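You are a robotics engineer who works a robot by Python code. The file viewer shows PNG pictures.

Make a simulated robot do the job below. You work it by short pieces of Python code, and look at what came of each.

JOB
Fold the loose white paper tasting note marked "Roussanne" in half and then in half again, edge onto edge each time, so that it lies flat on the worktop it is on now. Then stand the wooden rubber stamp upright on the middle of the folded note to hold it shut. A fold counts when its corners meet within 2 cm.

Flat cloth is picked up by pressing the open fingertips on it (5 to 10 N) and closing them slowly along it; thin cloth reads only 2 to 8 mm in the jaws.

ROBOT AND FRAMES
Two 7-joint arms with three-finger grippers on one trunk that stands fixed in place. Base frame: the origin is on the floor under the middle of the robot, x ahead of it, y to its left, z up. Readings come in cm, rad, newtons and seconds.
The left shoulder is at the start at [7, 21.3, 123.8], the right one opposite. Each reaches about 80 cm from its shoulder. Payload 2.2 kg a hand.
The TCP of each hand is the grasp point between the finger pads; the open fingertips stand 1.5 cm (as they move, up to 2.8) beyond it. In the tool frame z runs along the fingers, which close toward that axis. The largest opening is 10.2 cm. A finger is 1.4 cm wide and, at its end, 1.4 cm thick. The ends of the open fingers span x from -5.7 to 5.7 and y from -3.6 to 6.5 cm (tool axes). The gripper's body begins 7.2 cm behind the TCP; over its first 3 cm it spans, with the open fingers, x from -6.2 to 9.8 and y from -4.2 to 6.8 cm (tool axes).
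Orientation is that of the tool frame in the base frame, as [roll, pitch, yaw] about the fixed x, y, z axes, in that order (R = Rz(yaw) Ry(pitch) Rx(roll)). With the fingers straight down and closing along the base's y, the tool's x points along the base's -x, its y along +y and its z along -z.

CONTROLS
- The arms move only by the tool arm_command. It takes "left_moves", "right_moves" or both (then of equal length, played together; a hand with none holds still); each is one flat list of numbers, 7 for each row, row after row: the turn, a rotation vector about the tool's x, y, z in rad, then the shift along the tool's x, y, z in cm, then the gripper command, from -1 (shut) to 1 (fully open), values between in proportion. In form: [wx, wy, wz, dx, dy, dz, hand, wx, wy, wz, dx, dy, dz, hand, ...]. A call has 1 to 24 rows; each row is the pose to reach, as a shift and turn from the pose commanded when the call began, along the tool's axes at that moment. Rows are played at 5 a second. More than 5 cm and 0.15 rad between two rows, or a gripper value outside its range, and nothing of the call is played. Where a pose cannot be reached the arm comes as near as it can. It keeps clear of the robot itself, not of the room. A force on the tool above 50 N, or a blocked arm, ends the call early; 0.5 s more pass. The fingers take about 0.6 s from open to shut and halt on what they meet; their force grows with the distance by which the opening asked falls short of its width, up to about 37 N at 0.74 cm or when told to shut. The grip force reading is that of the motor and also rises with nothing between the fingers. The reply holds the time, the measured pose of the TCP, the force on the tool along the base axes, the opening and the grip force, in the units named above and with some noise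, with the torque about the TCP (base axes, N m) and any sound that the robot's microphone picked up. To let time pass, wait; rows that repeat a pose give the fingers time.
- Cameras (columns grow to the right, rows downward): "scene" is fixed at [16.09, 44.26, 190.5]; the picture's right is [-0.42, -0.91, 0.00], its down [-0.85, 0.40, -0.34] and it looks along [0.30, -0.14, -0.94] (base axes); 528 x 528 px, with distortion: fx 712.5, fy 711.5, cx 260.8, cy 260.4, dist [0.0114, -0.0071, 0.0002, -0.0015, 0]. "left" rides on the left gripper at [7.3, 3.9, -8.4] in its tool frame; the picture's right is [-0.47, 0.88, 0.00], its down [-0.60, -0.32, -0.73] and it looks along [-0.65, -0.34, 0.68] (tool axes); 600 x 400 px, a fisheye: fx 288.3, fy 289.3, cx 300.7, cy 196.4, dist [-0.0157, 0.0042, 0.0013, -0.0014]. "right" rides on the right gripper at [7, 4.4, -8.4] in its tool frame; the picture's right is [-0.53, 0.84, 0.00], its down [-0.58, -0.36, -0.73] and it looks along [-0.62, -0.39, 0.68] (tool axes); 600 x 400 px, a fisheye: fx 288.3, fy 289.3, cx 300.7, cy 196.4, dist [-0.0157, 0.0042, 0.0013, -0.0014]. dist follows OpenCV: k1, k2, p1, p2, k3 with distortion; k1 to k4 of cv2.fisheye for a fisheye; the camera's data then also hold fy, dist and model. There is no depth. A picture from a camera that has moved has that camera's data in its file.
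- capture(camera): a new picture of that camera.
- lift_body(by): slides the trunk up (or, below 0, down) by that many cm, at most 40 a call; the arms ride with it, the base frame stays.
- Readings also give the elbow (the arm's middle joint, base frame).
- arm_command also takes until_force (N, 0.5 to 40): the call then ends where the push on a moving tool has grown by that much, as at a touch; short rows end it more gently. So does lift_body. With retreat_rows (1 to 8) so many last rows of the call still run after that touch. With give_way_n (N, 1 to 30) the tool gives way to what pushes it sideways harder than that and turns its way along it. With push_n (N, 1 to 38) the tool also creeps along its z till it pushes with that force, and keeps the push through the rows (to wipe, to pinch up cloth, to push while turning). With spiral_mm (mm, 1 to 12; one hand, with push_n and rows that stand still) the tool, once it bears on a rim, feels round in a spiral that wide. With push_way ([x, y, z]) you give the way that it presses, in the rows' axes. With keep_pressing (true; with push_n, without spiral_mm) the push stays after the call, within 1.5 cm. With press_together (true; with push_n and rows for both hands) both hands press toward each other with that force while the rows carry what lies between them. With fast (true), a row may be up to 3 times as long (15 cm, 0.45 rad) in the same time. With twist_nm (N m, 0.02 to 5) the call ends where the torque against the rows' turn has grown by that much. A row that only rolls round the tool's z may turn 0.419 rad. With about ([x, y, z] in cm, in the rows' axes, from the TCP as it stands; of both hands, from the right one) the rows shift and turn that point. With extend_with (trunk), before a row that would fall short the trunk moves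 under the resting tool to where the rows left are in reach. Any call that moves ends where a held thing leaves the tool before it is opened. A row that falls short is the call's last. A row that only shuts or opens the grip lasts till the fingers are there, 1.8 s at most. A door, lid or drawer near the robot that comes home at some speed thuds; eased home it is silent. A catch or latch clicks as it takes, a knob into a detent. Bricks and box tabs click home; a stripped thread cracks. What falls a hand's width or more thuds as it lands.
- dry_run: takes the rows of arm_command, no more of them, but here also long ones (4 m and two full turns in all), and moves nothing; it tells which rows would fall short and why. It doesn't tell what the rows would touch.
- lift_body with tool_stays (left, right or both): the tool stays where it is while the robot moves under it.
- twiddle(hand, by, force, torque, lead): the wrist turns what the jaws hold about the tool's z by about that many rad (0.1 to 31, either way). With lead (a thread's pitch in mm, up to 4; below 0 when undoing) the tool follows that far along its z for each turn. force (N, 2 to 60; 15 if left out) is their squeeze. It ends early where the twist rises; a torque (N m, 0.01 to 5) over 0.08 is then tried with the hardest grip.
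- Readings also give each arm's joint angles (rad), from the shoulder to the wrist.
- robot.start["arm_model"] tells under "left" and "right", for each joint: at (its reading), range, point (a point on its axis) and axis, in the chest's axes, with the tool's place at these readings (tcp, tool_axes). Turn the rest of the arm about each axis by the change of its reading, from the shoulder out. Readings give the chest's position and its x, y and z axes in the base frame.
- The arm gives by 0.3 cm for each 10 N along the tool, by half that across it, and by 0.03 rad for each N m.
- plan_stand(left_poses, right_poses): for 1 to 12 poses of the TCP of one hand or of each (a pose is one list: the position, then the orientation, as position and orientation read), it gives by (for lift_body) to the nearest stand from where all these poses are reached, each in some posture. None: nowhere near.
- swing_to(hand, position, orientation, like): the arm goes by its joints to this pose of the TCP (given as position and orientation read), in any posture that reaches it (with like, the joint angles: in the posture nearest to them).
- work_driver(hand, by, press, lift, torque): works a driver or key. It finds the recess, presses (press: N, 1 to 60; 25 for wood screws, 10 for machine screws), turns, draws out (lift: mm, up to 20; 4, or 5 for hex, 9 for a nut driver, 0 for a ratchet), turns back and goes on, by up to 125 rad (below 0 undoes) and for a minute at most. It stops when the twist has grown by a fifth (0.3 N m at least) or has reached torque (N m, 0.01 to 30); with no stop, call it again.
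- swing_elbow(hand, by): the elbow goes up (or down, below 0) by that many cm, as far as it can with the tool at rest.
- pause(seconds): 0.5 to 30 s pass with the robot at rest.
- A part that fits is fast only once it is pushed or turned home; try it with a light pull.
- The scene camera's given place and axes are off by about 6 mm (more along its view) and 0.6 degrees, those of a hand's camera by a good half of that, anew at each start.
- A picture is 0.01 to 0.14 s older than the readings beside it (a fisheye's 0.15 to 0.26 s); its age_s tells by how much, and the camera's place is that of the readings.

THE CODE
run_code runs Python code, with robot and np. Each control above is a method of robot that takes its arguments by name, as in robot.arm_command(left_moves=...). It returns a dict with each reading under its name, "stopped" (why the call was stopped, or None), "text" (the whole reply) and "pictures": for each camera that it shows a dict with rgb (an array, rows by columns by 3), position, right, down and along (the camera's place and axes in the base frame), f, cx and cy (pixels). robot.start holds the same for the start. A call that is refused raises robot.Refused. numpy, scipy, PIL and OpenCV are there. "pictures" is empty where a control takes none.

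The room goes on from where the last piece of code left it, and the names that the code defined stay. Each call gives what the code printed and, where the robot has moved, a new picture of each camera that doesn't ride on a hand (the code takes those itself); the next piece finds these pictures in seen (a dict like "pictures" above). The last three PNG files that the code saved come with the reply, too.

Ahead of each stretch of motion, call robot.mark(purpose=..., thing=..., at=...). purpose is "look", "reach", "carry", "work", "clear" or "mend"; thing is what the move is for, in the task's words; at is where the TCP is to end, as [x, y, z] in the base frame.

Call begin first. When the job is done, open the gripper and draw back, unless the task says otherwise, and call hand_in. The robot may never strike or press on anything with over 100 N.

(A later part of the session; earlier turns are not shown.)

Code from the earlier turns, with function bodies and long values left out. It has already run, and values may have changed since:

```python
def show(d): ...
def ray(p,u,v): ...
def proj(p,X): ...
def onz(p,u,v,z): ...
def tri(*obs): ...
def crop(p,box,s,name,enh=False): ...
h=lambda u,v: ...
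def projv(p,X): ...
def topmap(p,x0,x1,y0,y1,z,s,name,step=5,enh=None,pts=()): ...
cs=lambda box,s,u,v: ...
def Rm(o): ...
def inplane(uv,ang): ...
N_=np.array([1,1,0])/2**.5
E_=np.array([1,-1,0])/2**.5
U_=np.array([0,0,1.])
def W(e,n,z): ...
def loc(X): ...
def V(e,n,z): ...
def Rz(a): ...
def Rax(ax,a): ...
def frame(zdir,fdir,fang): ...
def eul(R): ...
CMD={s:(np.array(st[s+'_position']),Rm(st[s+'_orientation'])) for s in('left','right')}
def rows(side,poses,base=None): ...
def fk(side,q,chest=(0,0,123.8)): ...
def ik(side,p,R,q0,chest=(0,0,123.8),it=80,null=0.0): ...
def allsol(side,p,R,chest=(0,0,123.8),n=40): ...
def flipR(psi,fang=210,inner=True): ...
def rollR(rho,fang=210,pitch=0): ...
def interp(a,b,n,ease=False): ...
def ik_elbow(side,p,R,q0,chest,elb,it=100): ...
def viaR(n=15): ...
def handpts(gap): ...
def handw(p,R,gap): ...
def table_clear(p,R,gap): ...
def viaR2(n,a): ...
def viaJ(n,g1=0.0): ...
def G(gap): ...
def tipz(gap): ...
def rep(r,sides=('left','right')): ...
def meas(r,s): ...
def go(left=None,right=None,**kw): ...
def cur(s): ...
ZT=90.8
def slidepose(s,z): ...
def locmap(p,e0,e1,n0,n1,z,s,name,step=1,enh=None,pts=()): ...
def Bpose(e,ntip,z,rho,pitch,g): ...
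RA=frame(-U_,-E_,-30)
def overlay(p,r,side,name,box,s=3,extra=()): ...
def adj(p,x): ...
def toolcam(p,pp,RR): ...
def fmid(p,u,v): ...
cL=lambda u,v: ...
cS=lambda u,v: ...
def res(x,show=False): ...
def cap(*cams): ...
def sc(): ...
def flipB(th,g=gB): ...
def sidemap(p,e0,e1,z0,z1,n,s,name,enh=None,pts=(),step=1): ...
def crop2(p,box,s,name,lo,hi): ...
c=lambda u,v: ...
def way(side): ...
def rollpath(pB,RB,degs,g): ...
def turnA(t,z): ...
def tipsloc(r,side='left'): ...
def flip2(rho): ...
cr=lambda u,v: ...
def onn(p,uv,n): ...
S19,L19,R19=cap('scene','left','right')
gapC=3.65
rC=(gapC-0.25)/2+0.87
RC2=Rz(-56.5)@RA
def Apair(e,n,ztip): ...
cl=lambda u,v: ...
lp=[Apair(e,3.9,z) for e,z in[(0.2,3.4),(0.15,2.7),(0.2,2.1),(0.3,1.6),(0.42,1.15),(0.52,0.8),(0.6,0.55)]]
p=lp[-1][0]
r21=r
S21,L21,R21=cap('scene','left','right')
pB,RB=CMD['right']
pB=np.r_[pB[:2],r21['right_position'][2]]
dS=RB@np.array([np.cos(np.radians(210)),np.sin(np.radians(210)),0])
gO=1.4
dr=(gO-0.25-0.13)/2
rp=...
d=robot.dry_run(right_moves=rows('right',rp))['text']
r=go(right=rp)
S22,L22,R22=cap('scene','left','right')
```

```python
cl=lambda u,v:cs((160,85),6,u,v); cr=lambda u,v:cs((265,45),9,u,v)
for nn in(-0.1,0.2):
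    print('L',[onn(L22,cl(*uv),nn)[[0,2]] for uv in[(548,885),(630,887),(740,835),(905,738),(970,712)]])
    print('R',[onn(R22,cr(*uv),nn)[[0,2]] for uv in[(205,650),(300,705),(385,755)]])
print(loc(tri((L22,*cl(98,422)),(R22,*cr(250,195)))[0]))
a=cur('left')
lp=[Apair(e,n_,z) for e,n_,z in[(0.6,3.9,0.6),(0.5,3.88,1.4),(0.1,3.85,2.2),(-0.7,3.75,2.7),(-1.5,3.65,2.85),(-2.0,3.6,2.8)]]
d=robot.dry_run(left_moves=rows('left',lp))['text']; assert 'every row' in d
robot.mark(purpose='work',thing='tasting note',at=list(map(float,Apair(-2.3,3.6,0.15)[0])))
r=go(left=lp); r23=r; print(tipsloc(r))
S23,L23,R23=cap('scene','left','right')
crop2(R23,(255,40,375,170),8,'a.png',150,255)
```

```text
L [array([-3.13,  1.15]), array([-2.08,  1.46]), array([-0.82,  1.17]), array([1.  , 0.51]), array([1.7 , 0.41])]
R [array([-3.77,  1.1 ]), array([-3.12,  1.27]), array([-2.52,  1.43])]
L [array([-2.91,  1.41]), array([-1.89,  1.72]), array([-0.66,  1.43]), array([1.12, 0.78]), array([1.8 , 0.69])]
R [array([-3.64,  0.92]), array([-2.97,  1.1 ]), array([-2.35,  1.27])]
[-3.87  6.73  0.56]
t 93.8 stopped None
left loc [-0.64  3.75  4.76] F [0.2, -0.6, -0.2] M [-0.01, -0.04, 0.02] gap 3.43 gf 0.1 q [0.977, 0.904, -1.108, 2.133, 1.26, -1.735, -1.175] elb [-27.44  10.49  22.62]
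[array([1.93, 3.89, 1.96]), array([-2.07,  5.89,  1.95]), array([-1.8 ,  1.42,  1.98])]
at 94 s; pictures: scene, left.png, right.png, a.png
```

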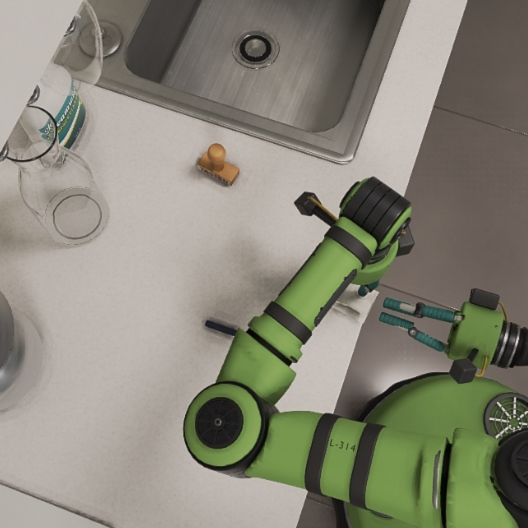

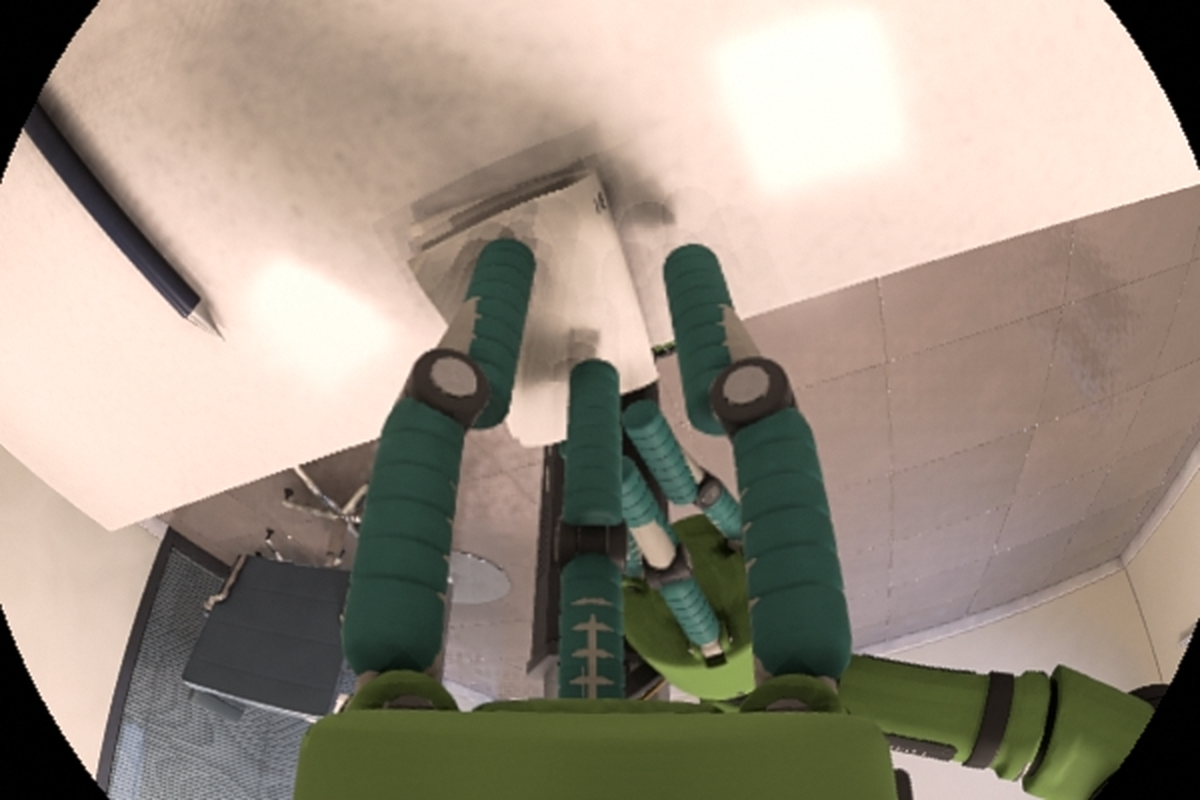

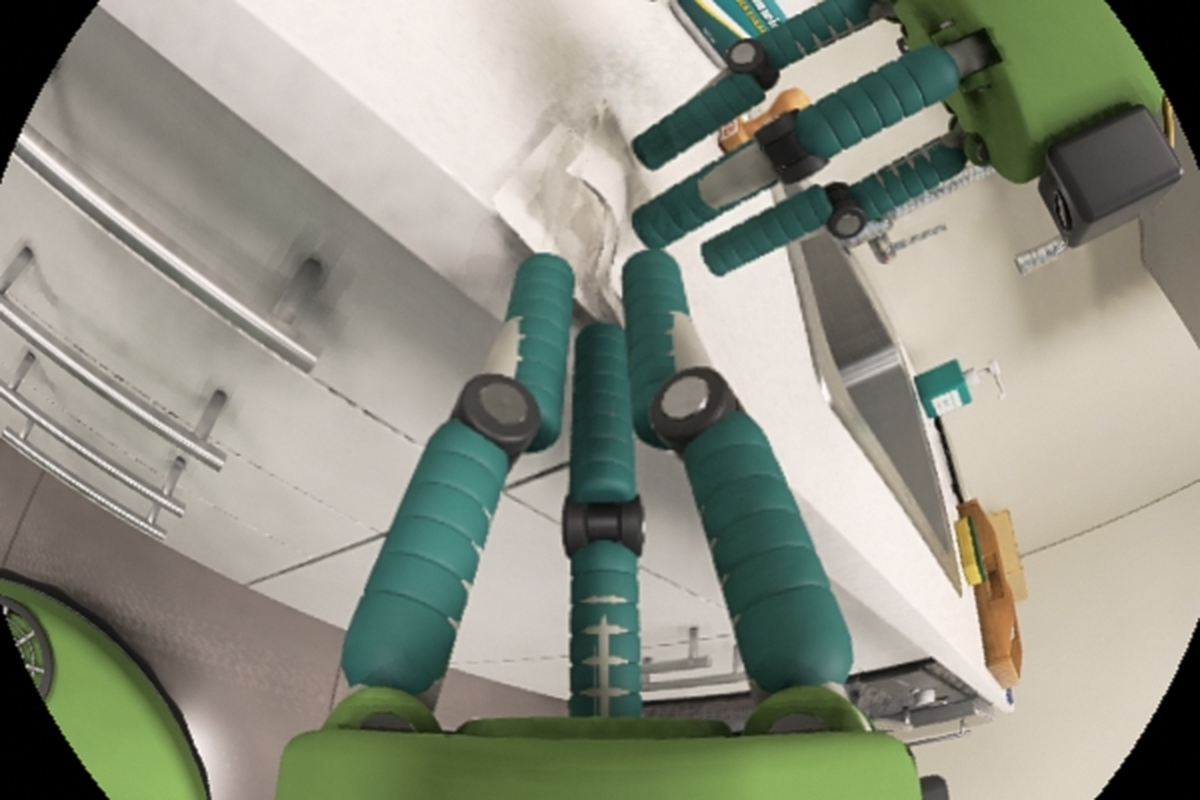

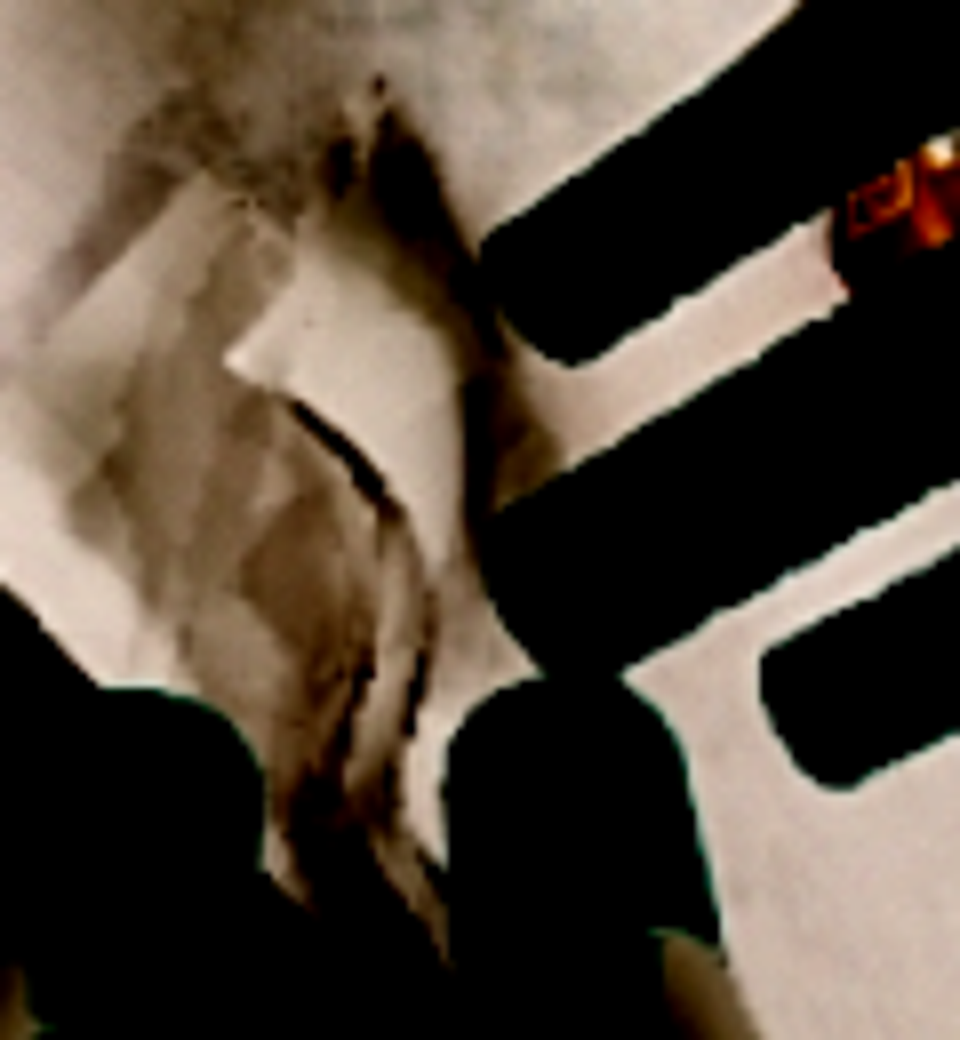

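```python
locmap(L23,-8,5,-3,10,0.2,65,'a.png',enh=(110,245),pts=tipsloc(r23)); locmap(S23,-8,5,-3,10,0.1,65,'b.png',enh=(110,215)); crop2(L23,(180,60,350,235),6,'c.png',110,245)
cr=lambda u,v:cs((255,40),8,u,v)
print('bottom near corner',loc(onz(R23,*h(495,201),ZT+0.1)),'bottom inner',loc(onz(R23,*cr(208,170),ZT+0.3)))
for nn in (-0.5,0): print([onn(R23,cr(*uv),nn)[[0,2]] for uv in[(225,358),(330,440),(430,590),(400,780),(445,950)]])
```

```text
bottom near corner [-5.72  0.12  0.1 ] bottom inner [-4.7   6.57  0.3 ]
[array([-5.41,  2.5 ]), array([-4.59,  2.61]), array([-3.37,  2.37]), array([-2.3,  1.2]), array([-0.9 ,  0.44])]
[array([-5.25,  2.26]), array([-4.39,  2.37]), array([-3.12,  2.12]), array([-2.01,  0.91]), array([-0.55,  0.11])]
at 94 s; pictures: a.png, b.png, c.png
```

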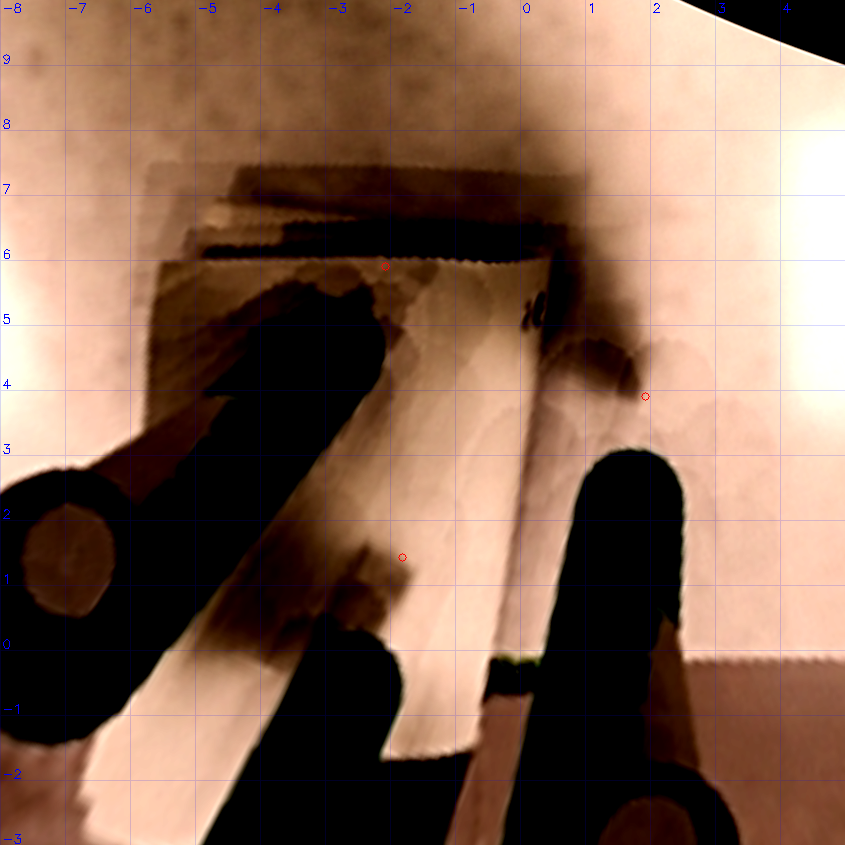

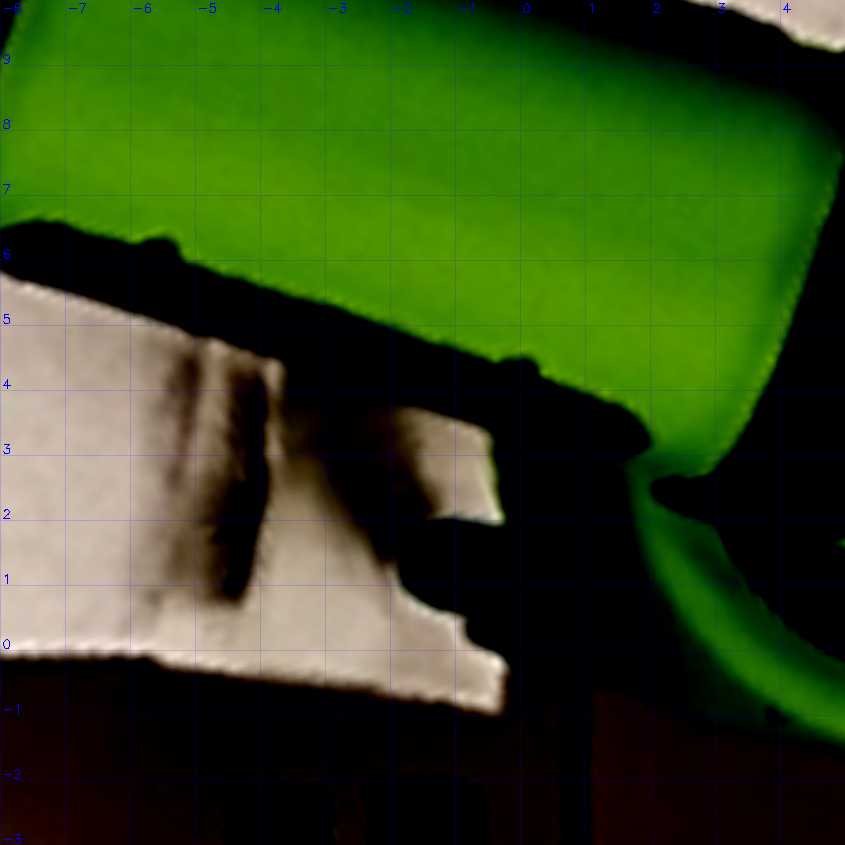

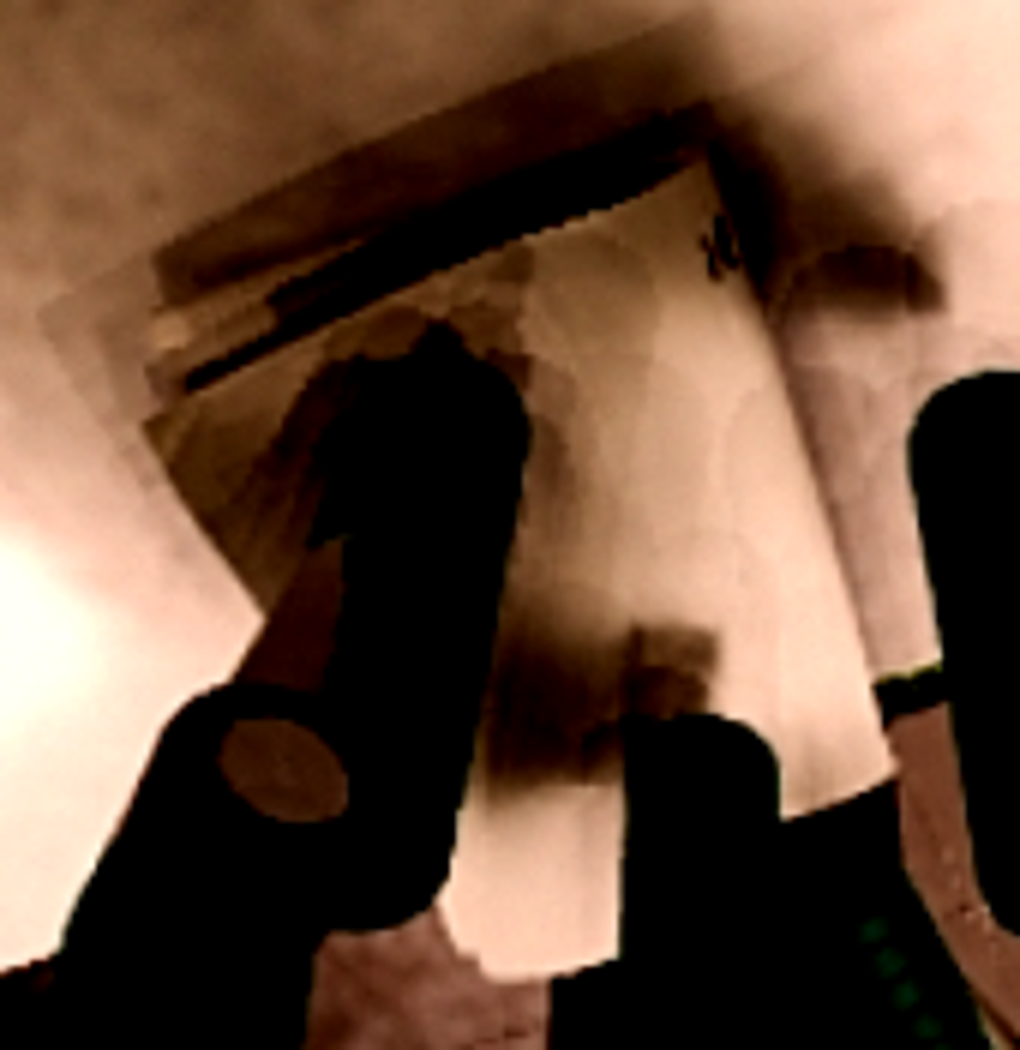

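```python
CMD['left']=(meas(r23,'left')[0],RC2)
def Ap(e,n,ztip,ang): return (W(e,n,2.8+ztip)+Rz(ang)@E_*rC/2,Rz(-60+ang)@RA,G(gapC))
print(loc(Ap(-1.93,3.65,1.96,3.5)[0]),loc(CMD['left'][0]))
lp=[Ap(*x_) for x_ in[(-1.92,3.65,2.5,3.5),(-2.0,3.65,3.2,2.5),(-2.5,3.6,3.6,-0.5),(-3.15,3.55,3.6,-4),(-3.5,3.5,3.2,-6.5),(-3.55,3.5,2.6,-7),(-3.62,3.5,2.0,-7),(-3.72,3.52,1.45,-7),(-3.8,3.53,1.0,-7),(-3.85,3.54,0.7,-7)]]
d=robot.dry_run(left_moves=rows('left',lp))['text']; assert 'every row' in d
robot.mark(purpose='mend',thing='tasting note',at=list(map(float,Ap(-3.85,3.54,0.25,-7)[0])))
r=go(left=lp)
p,R,g=lp[-1]
r=go(left=[lp[-1]]*7,push_n=15,keep_pressing=True); r24=r
CMD['left']=(np.r_[p[:2],CMD['left'][0][2]],R); print(tipsloc(r))
S24,L24,R24=cap('scene','left','right')
locmap(L24,-8,5,-3,10,0.25,65,'a.png',enh=(100,240),pts=tipsloc(r24))
```

```text
[-0.65  3.73  4.76] [-0.64  3.75  4.76]
t 96.1 stopped None
left loc [-2.58  3.5   3.46] F [0.2, -0.3, 0.0] M [0.01, 0.03, -0.02] gap 3.46 gf 0.3 q [0.937, 0.972, -1.127, 2.189, 1.239, -1.686, -1.356] elb [-29.74  10.34  22.62]
t 97.7 stopped None
left loc [-2.55  3.55  2.96] F [-1.5, 0.8, 15.0] M [0.0, -0.03, -0.02] gap 3.46 gf 0.1 q [0.927, 0.97, -1.133, 2.182, 1.222, -1.674, -1.361] elb [-29.66  10.34  22.31]
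[array([0.04, 3.24, 0.16]), array([-3.56,  5.94,  0.16]), array([-4.1 ,  1.47,  0.16])]
at 98 s; pictures: scene, left.png, right.png, a.png
```

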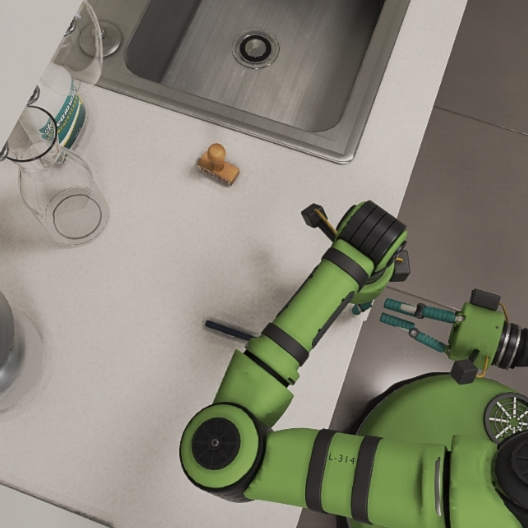

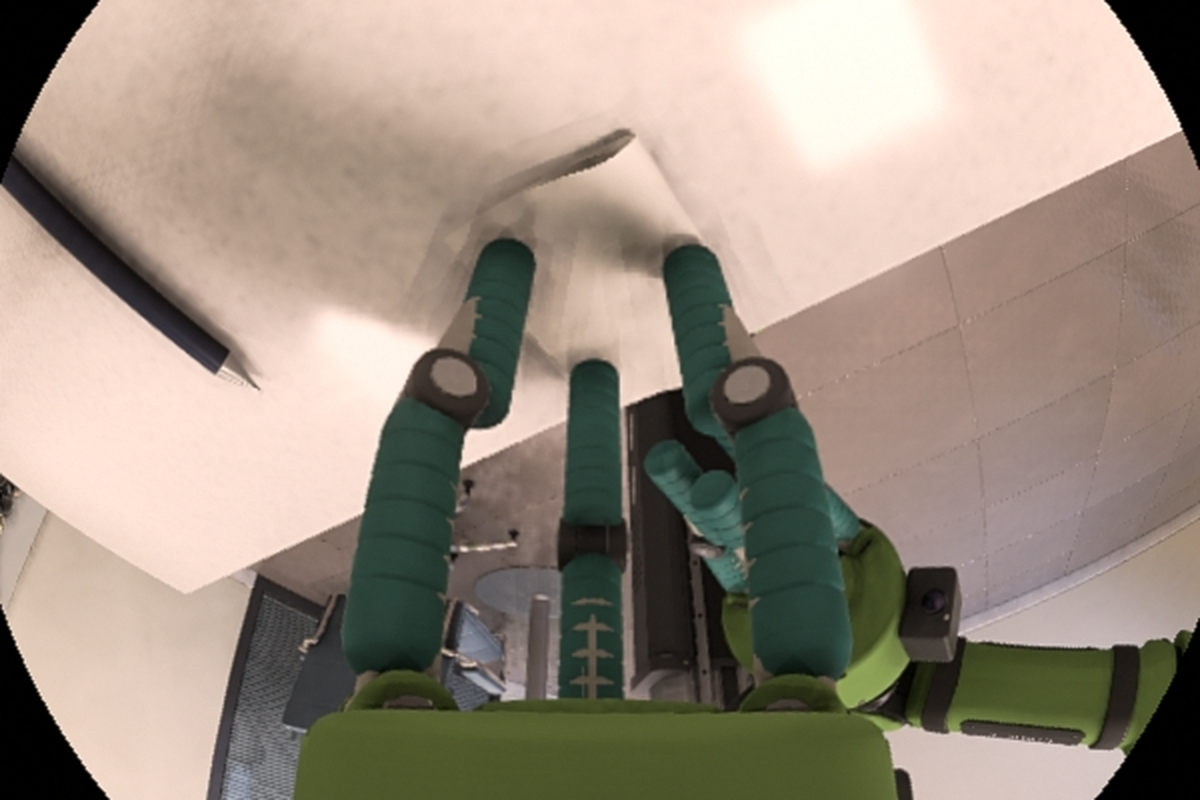

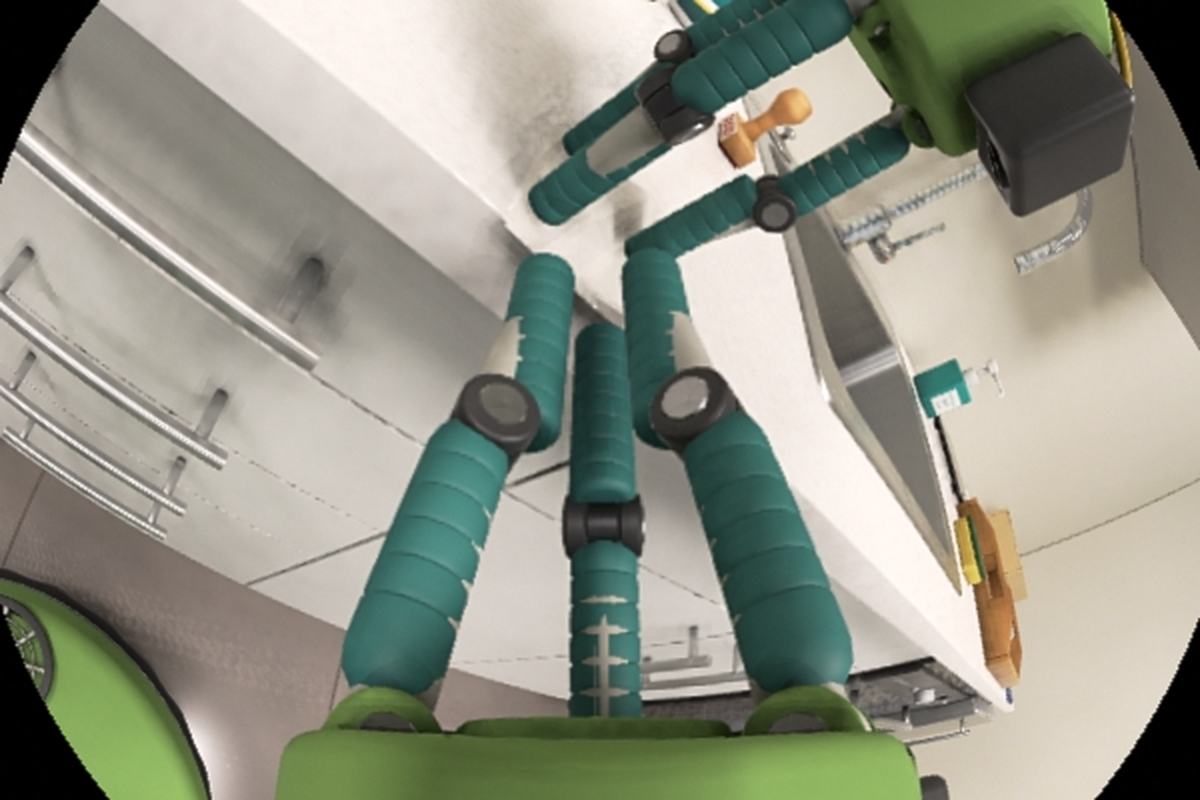

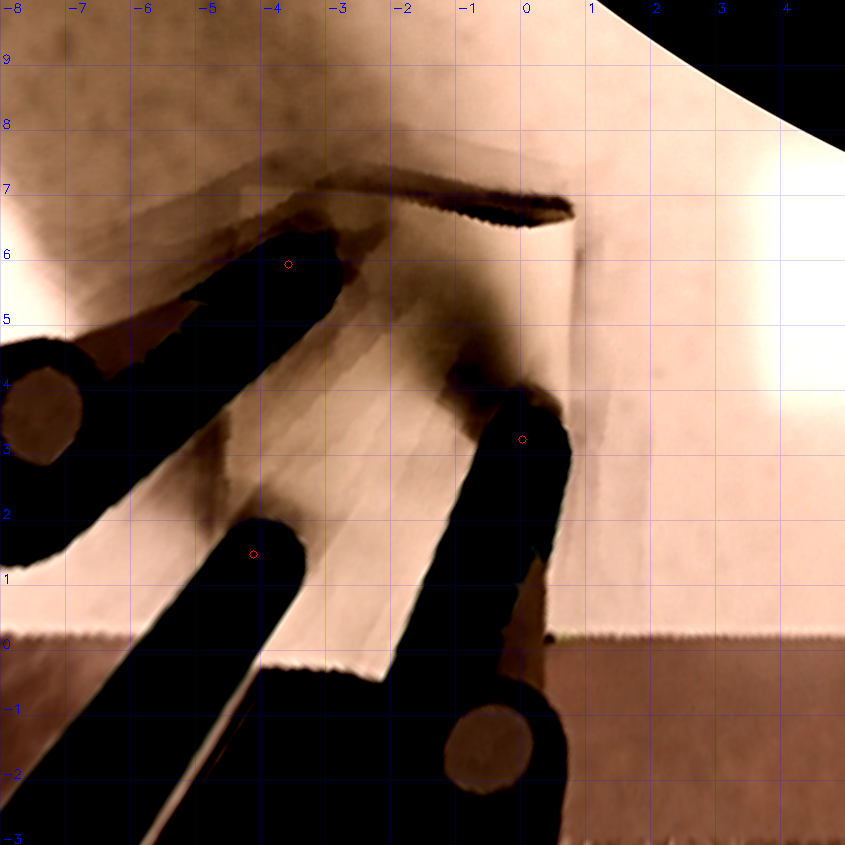

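```python
p,R,g=cur('left')
ds=[0,0,0,0.3,1.0,2.0,3.1,4.2,5.3,6.2,6.8,7.0]
lp=[(p+N_*d+E_*d*0.12,R,g) for d in ds]
d=robot.dry_run(left_moves=rows('left',lp))['text']; assert 'every row' in d
robot.mark(purpose='carry',thing='tasting note',at=list(map(float,lp[-1][0])))
r=go(left=lp,push_n=4); r25=r; print(tipsloc(r))
CMD['left']=(np.r_[lp[-1][0][:2],r['left_position'][2]-0.03*r['left_force'][2]],R)
S25,L25,R25=cap('scene','left','right')
locmap(L25,-7,6,4,17,0.25,65,'a.png',enh=(100,240),pts=tipsloc(r25))
```

```text
t 100.7 stopped None
left loc [-1.8  10.37  3.29] F [-1.1, 0.1, 2.7] M [-0.06, 0.0, 0.02] gap 3.4 gf 0.1 q [0.97, 0.981, -1.103, 1.95, 1.26, -1.642, -1.595] elb [-29.74  10.32  23.41]
[array([ 0.75, 10.05,  0.49]), array([-2.81, 12.71,  0.48]), array([-3.34,  8.29,  0.5 ])]
at 101 s; pictures: scene, left.png, right.png, a.png
```

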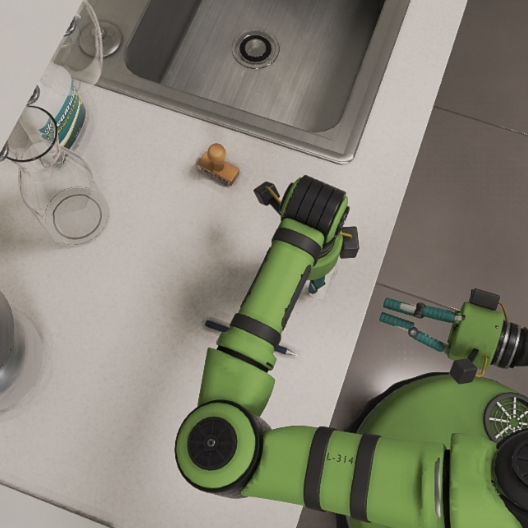

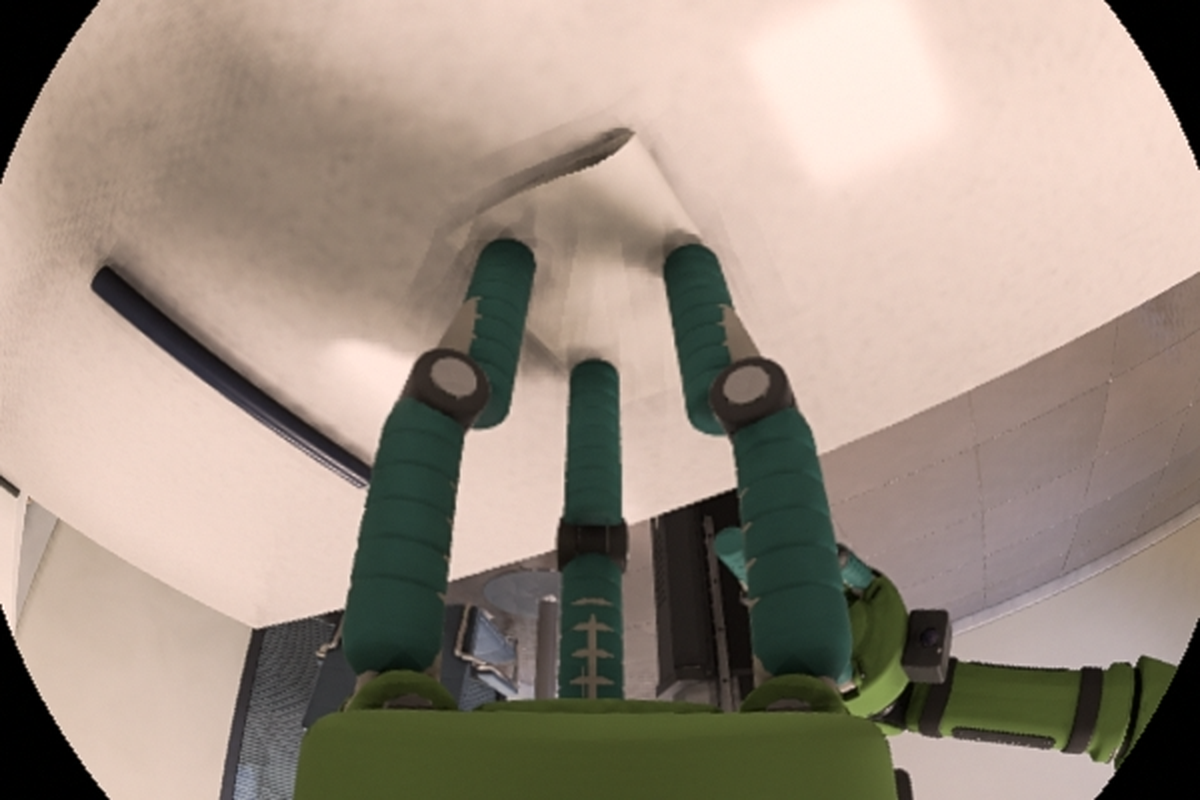

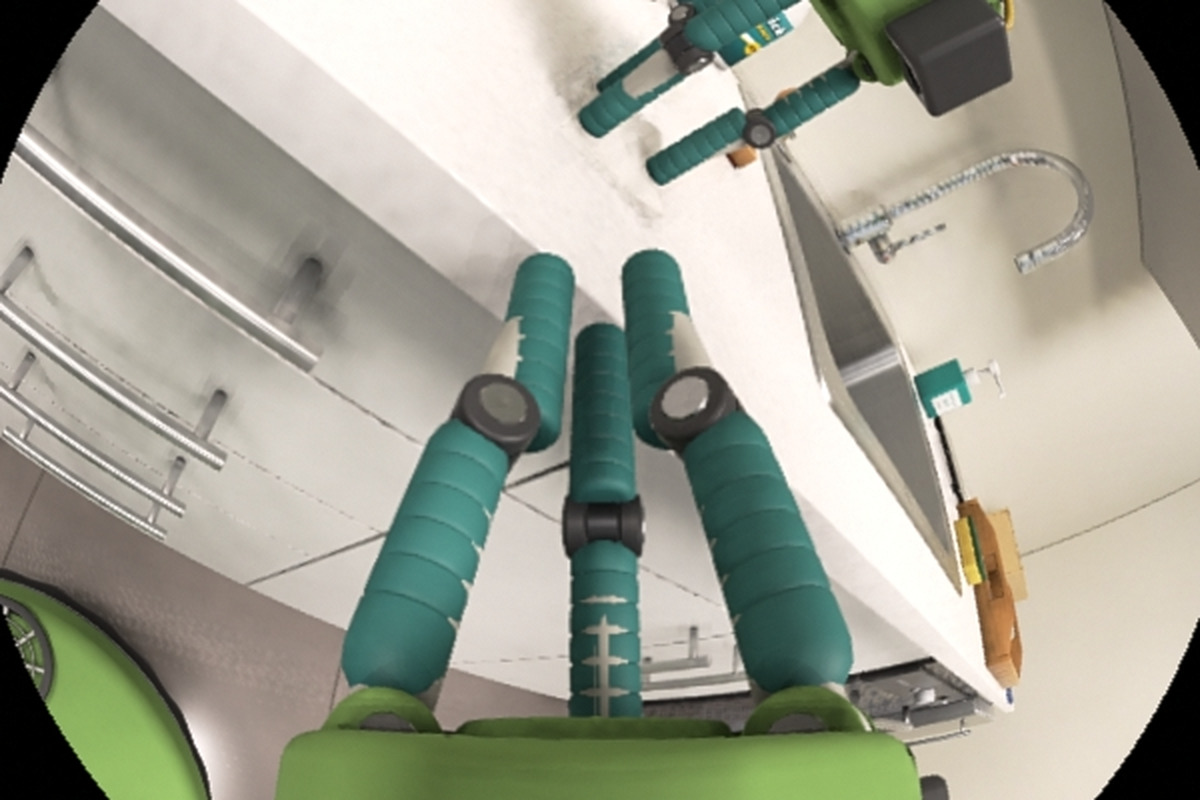

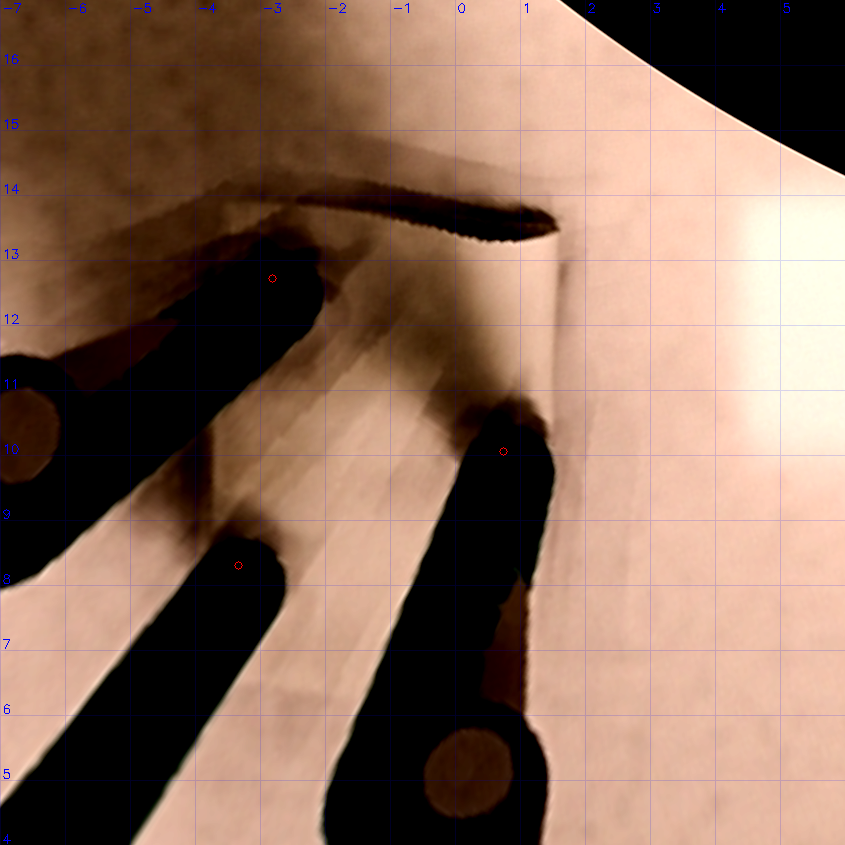

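```python
p,R,g=cur('left')
lp=[(p+U_*d+E_*e_,R,g) for d,e_ in[(0.5,0),(1.3,0.05),(2.4,0.2),(3.6,0.4),(4.7,0.6),(5.5,0.8)]]
robot.mark(purpose='clear',thing='tasting note',at=list(map(float,lp[-1][0])))
r=go(left=lp); r26=r; print(tipsloc(r))
S26,L26,R26=cap('scene','left','right')
crop2(R26,(270,20,370,125),9,'a.png',170,255)
```

```text
t 102.5 stopped None
left loc [-0.93 10.47  8.45] F [0.3, 0.0, -0.3] M [0.03, 0.0, -0.02] gap 3.4 gf 0.1 q [1.075, 0.962, -1.047, 1.96, 1.356, -1.77, -1.571] elb [-28.64  10.98  24.91]
[array([ 1.62, 10.16,  5.65]), array([-1.95, 12.82,  5.64]), array([-2.47,  8.4 ,  5.66])]
at 103 s; pictures: scene, left.png, right.png, a.png
```

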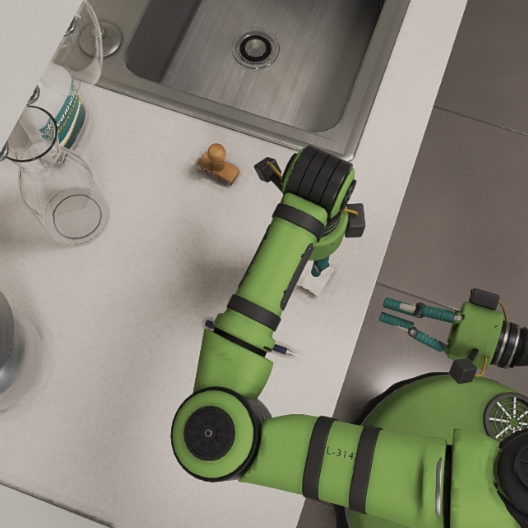

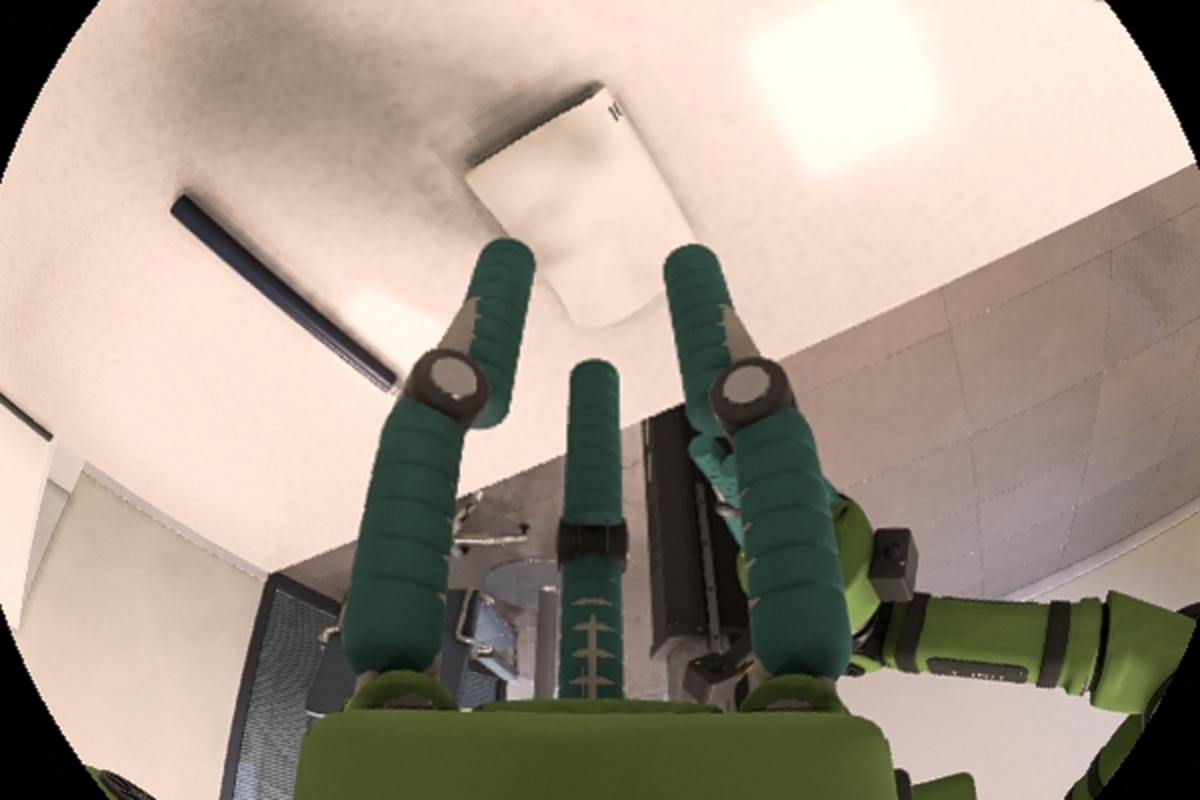

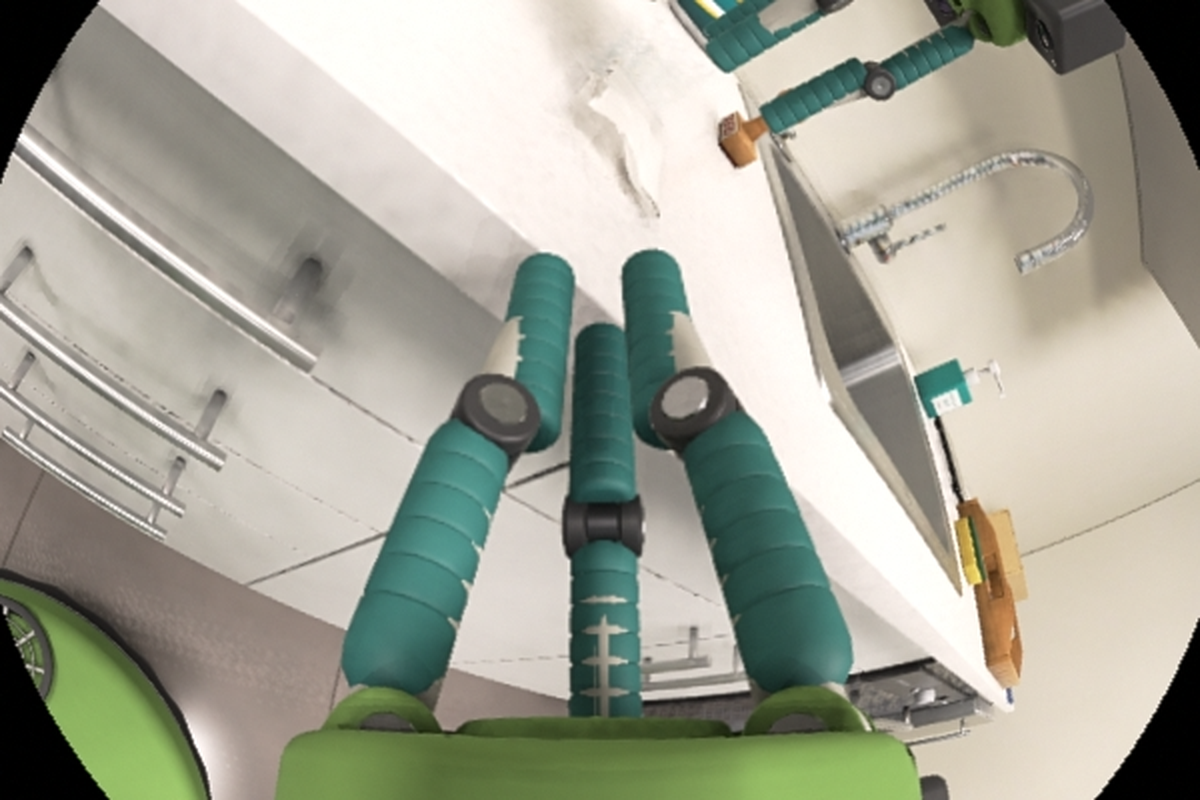

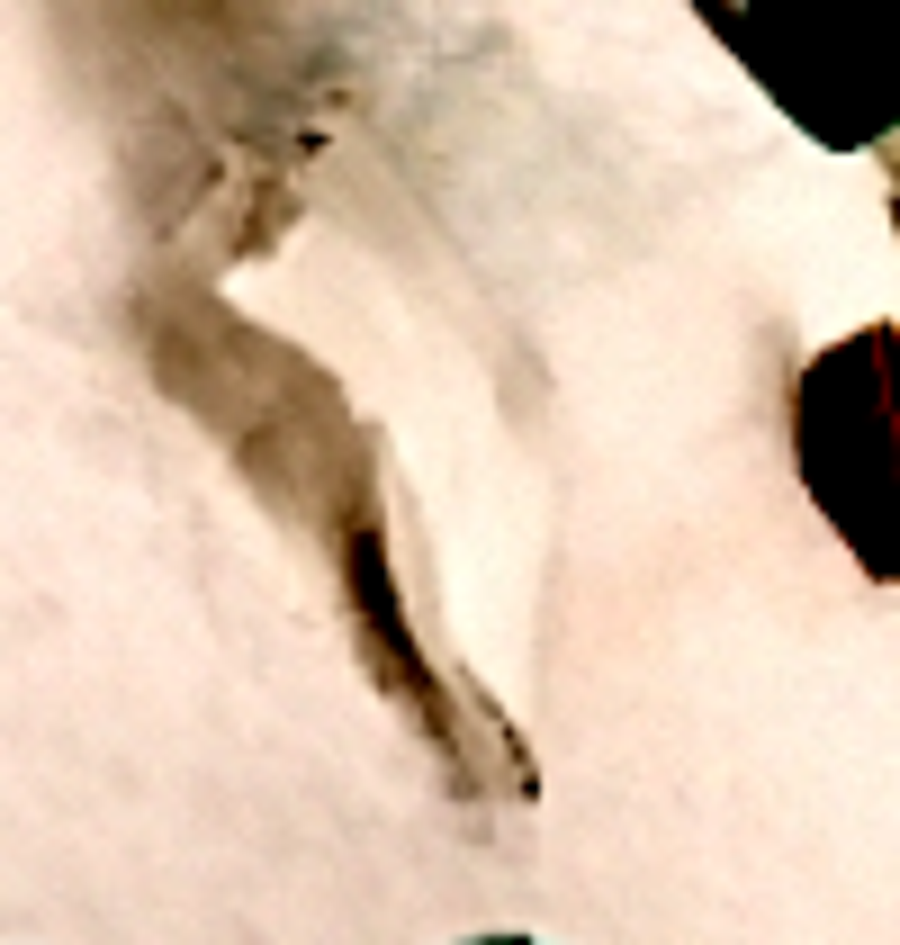

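```python
S26,L26,R26=cap('scene','left','right')
crop2(L26,(210,25,370,180),6,'a.png',130,250); locmap(S26,-7,6,4,17,0.1,65,'b.png',enh=(120,215))
cr=lambda u,v:cs((270,20),9,u,v)
print([onn(R26,cr(*uv),6.7)[[0,2]] for uv in[(218,285),(330,370),(380,425),(440,600),(540,795),(130,320)]])
print('inner top corner',loc(tri((L26,*h(464,177)),(R26,*cr(285,165)))[0]))
print('near ridge',loc(tri((L26,*h(590,327)),(R26,*cr(345,385)))[0]))
# stamp
c=lambda u,v:cs((180,130),10,u,v)
for z in(1.8,2.2): print(z,[loc(onz(S26,*c(*uv),ZT+z))[:2] for uv in[(180,335),(505,530),(592,398),(255,215)]])
crop(R19,(360,0,420,40),14,'c.png')
```

```text
[array([-4.53,  1.37]), array([-3.41,  1.56]), array([-2.78,  1.55]), array([-1.2 ,  0.89]), array([0.87, 0.34]), array([-4.75,  0.63])]
inner top corner [-3.64 13.74  0.43]
near ridge [-3.42  6.92  1.58]
1.8 [array([ 9.26, 30.97]), array([ 7.9 , 25.17]), array([10.41, 24.71]), array([11.56, 30.65])]
2.2 [array([ 9.08, 30.86]), array([ 7.72, 25.09]), array([10.23, 24.63]), array([11.37, 30.54])]
at 103 s; pictures: a.png, b.png, c.png
```

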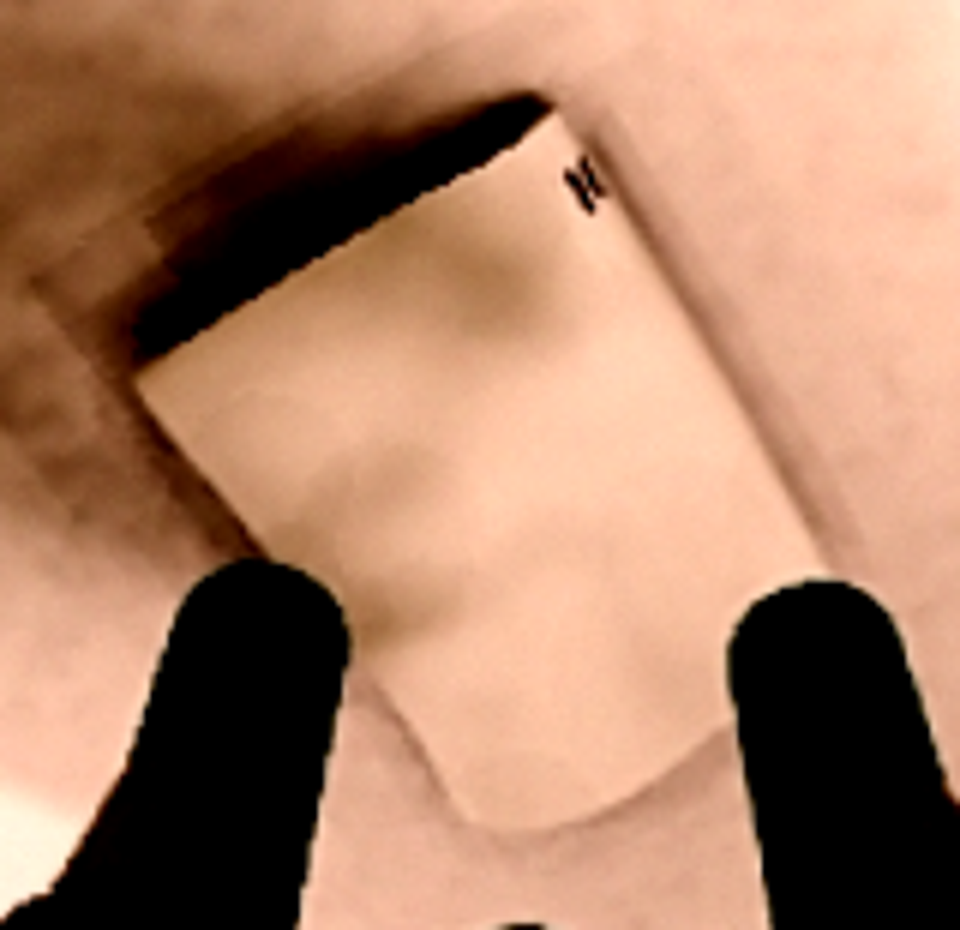

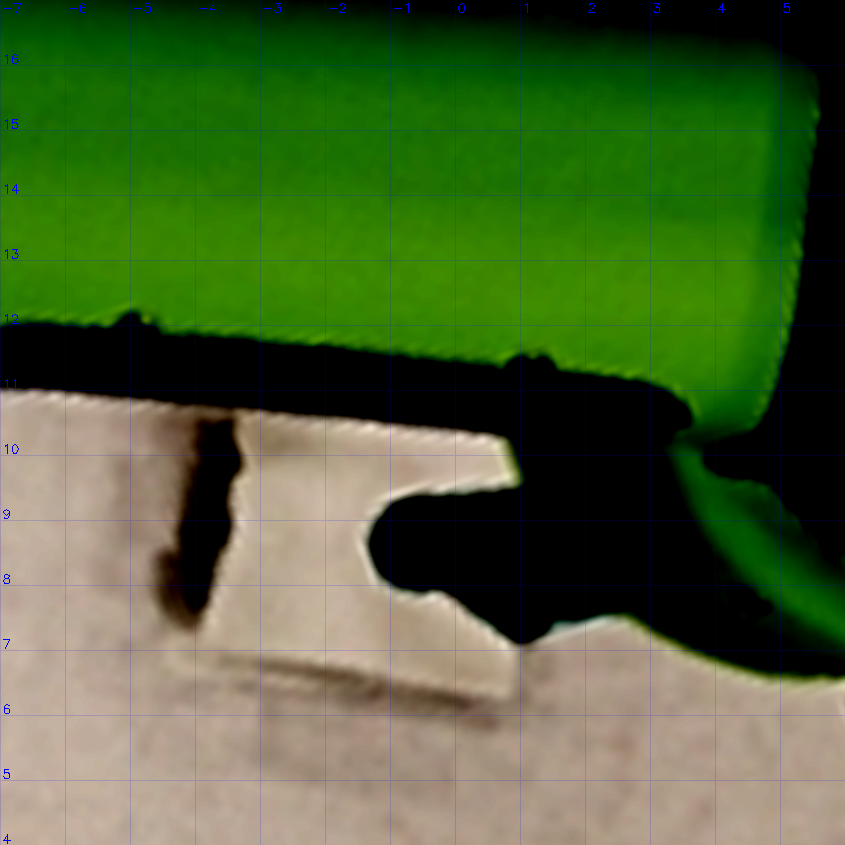

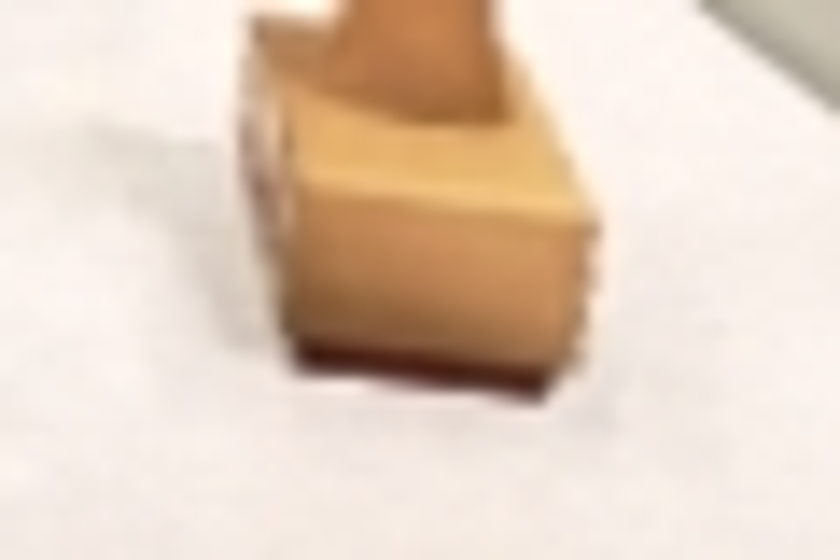

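```python
KN=np.array([9.72,27.88,6.3]); Rv=CMD['left'][1]
rad=V(34.2,45.8,0); rad/=np.linalg.norm(rad); tax=np.cross(rad,U_)
def Rt(t): return Rax(tax,t)@Rv
print(Rt(10)[:,2]@rad)
for t in (0,5,10):
    print(t,robot.dry_run(left_moves=rows('left',[(W(4,19,12),Rt(t/2),0),(W(*KN)-Rt(t)[:,2]*6,Rt(t),0),(W(*KN),Rt(t),0)]))['text'])
    q,ep,er=ik('left',W(*KN),Rt(t),r26['left_joint angles']); print(q,ep)
```

```text
0.17364817766693033
0 every row is in reach
[ 1.37  0.38 -1.14  0.54  1.17 -1.59 -2.36] 0.0006254873090598248
5 every row is in reach
[ 1.3   0.5  -1.11  0.81  1.14 -1.55 -2.23] 0.00011834332706277401
10 every row is in reach
[ 1.25  0.57 -1.1   0.99  1.11 -1.51 -2.15] 0.0002421203441335274
at 103 s; pictures: scene
```

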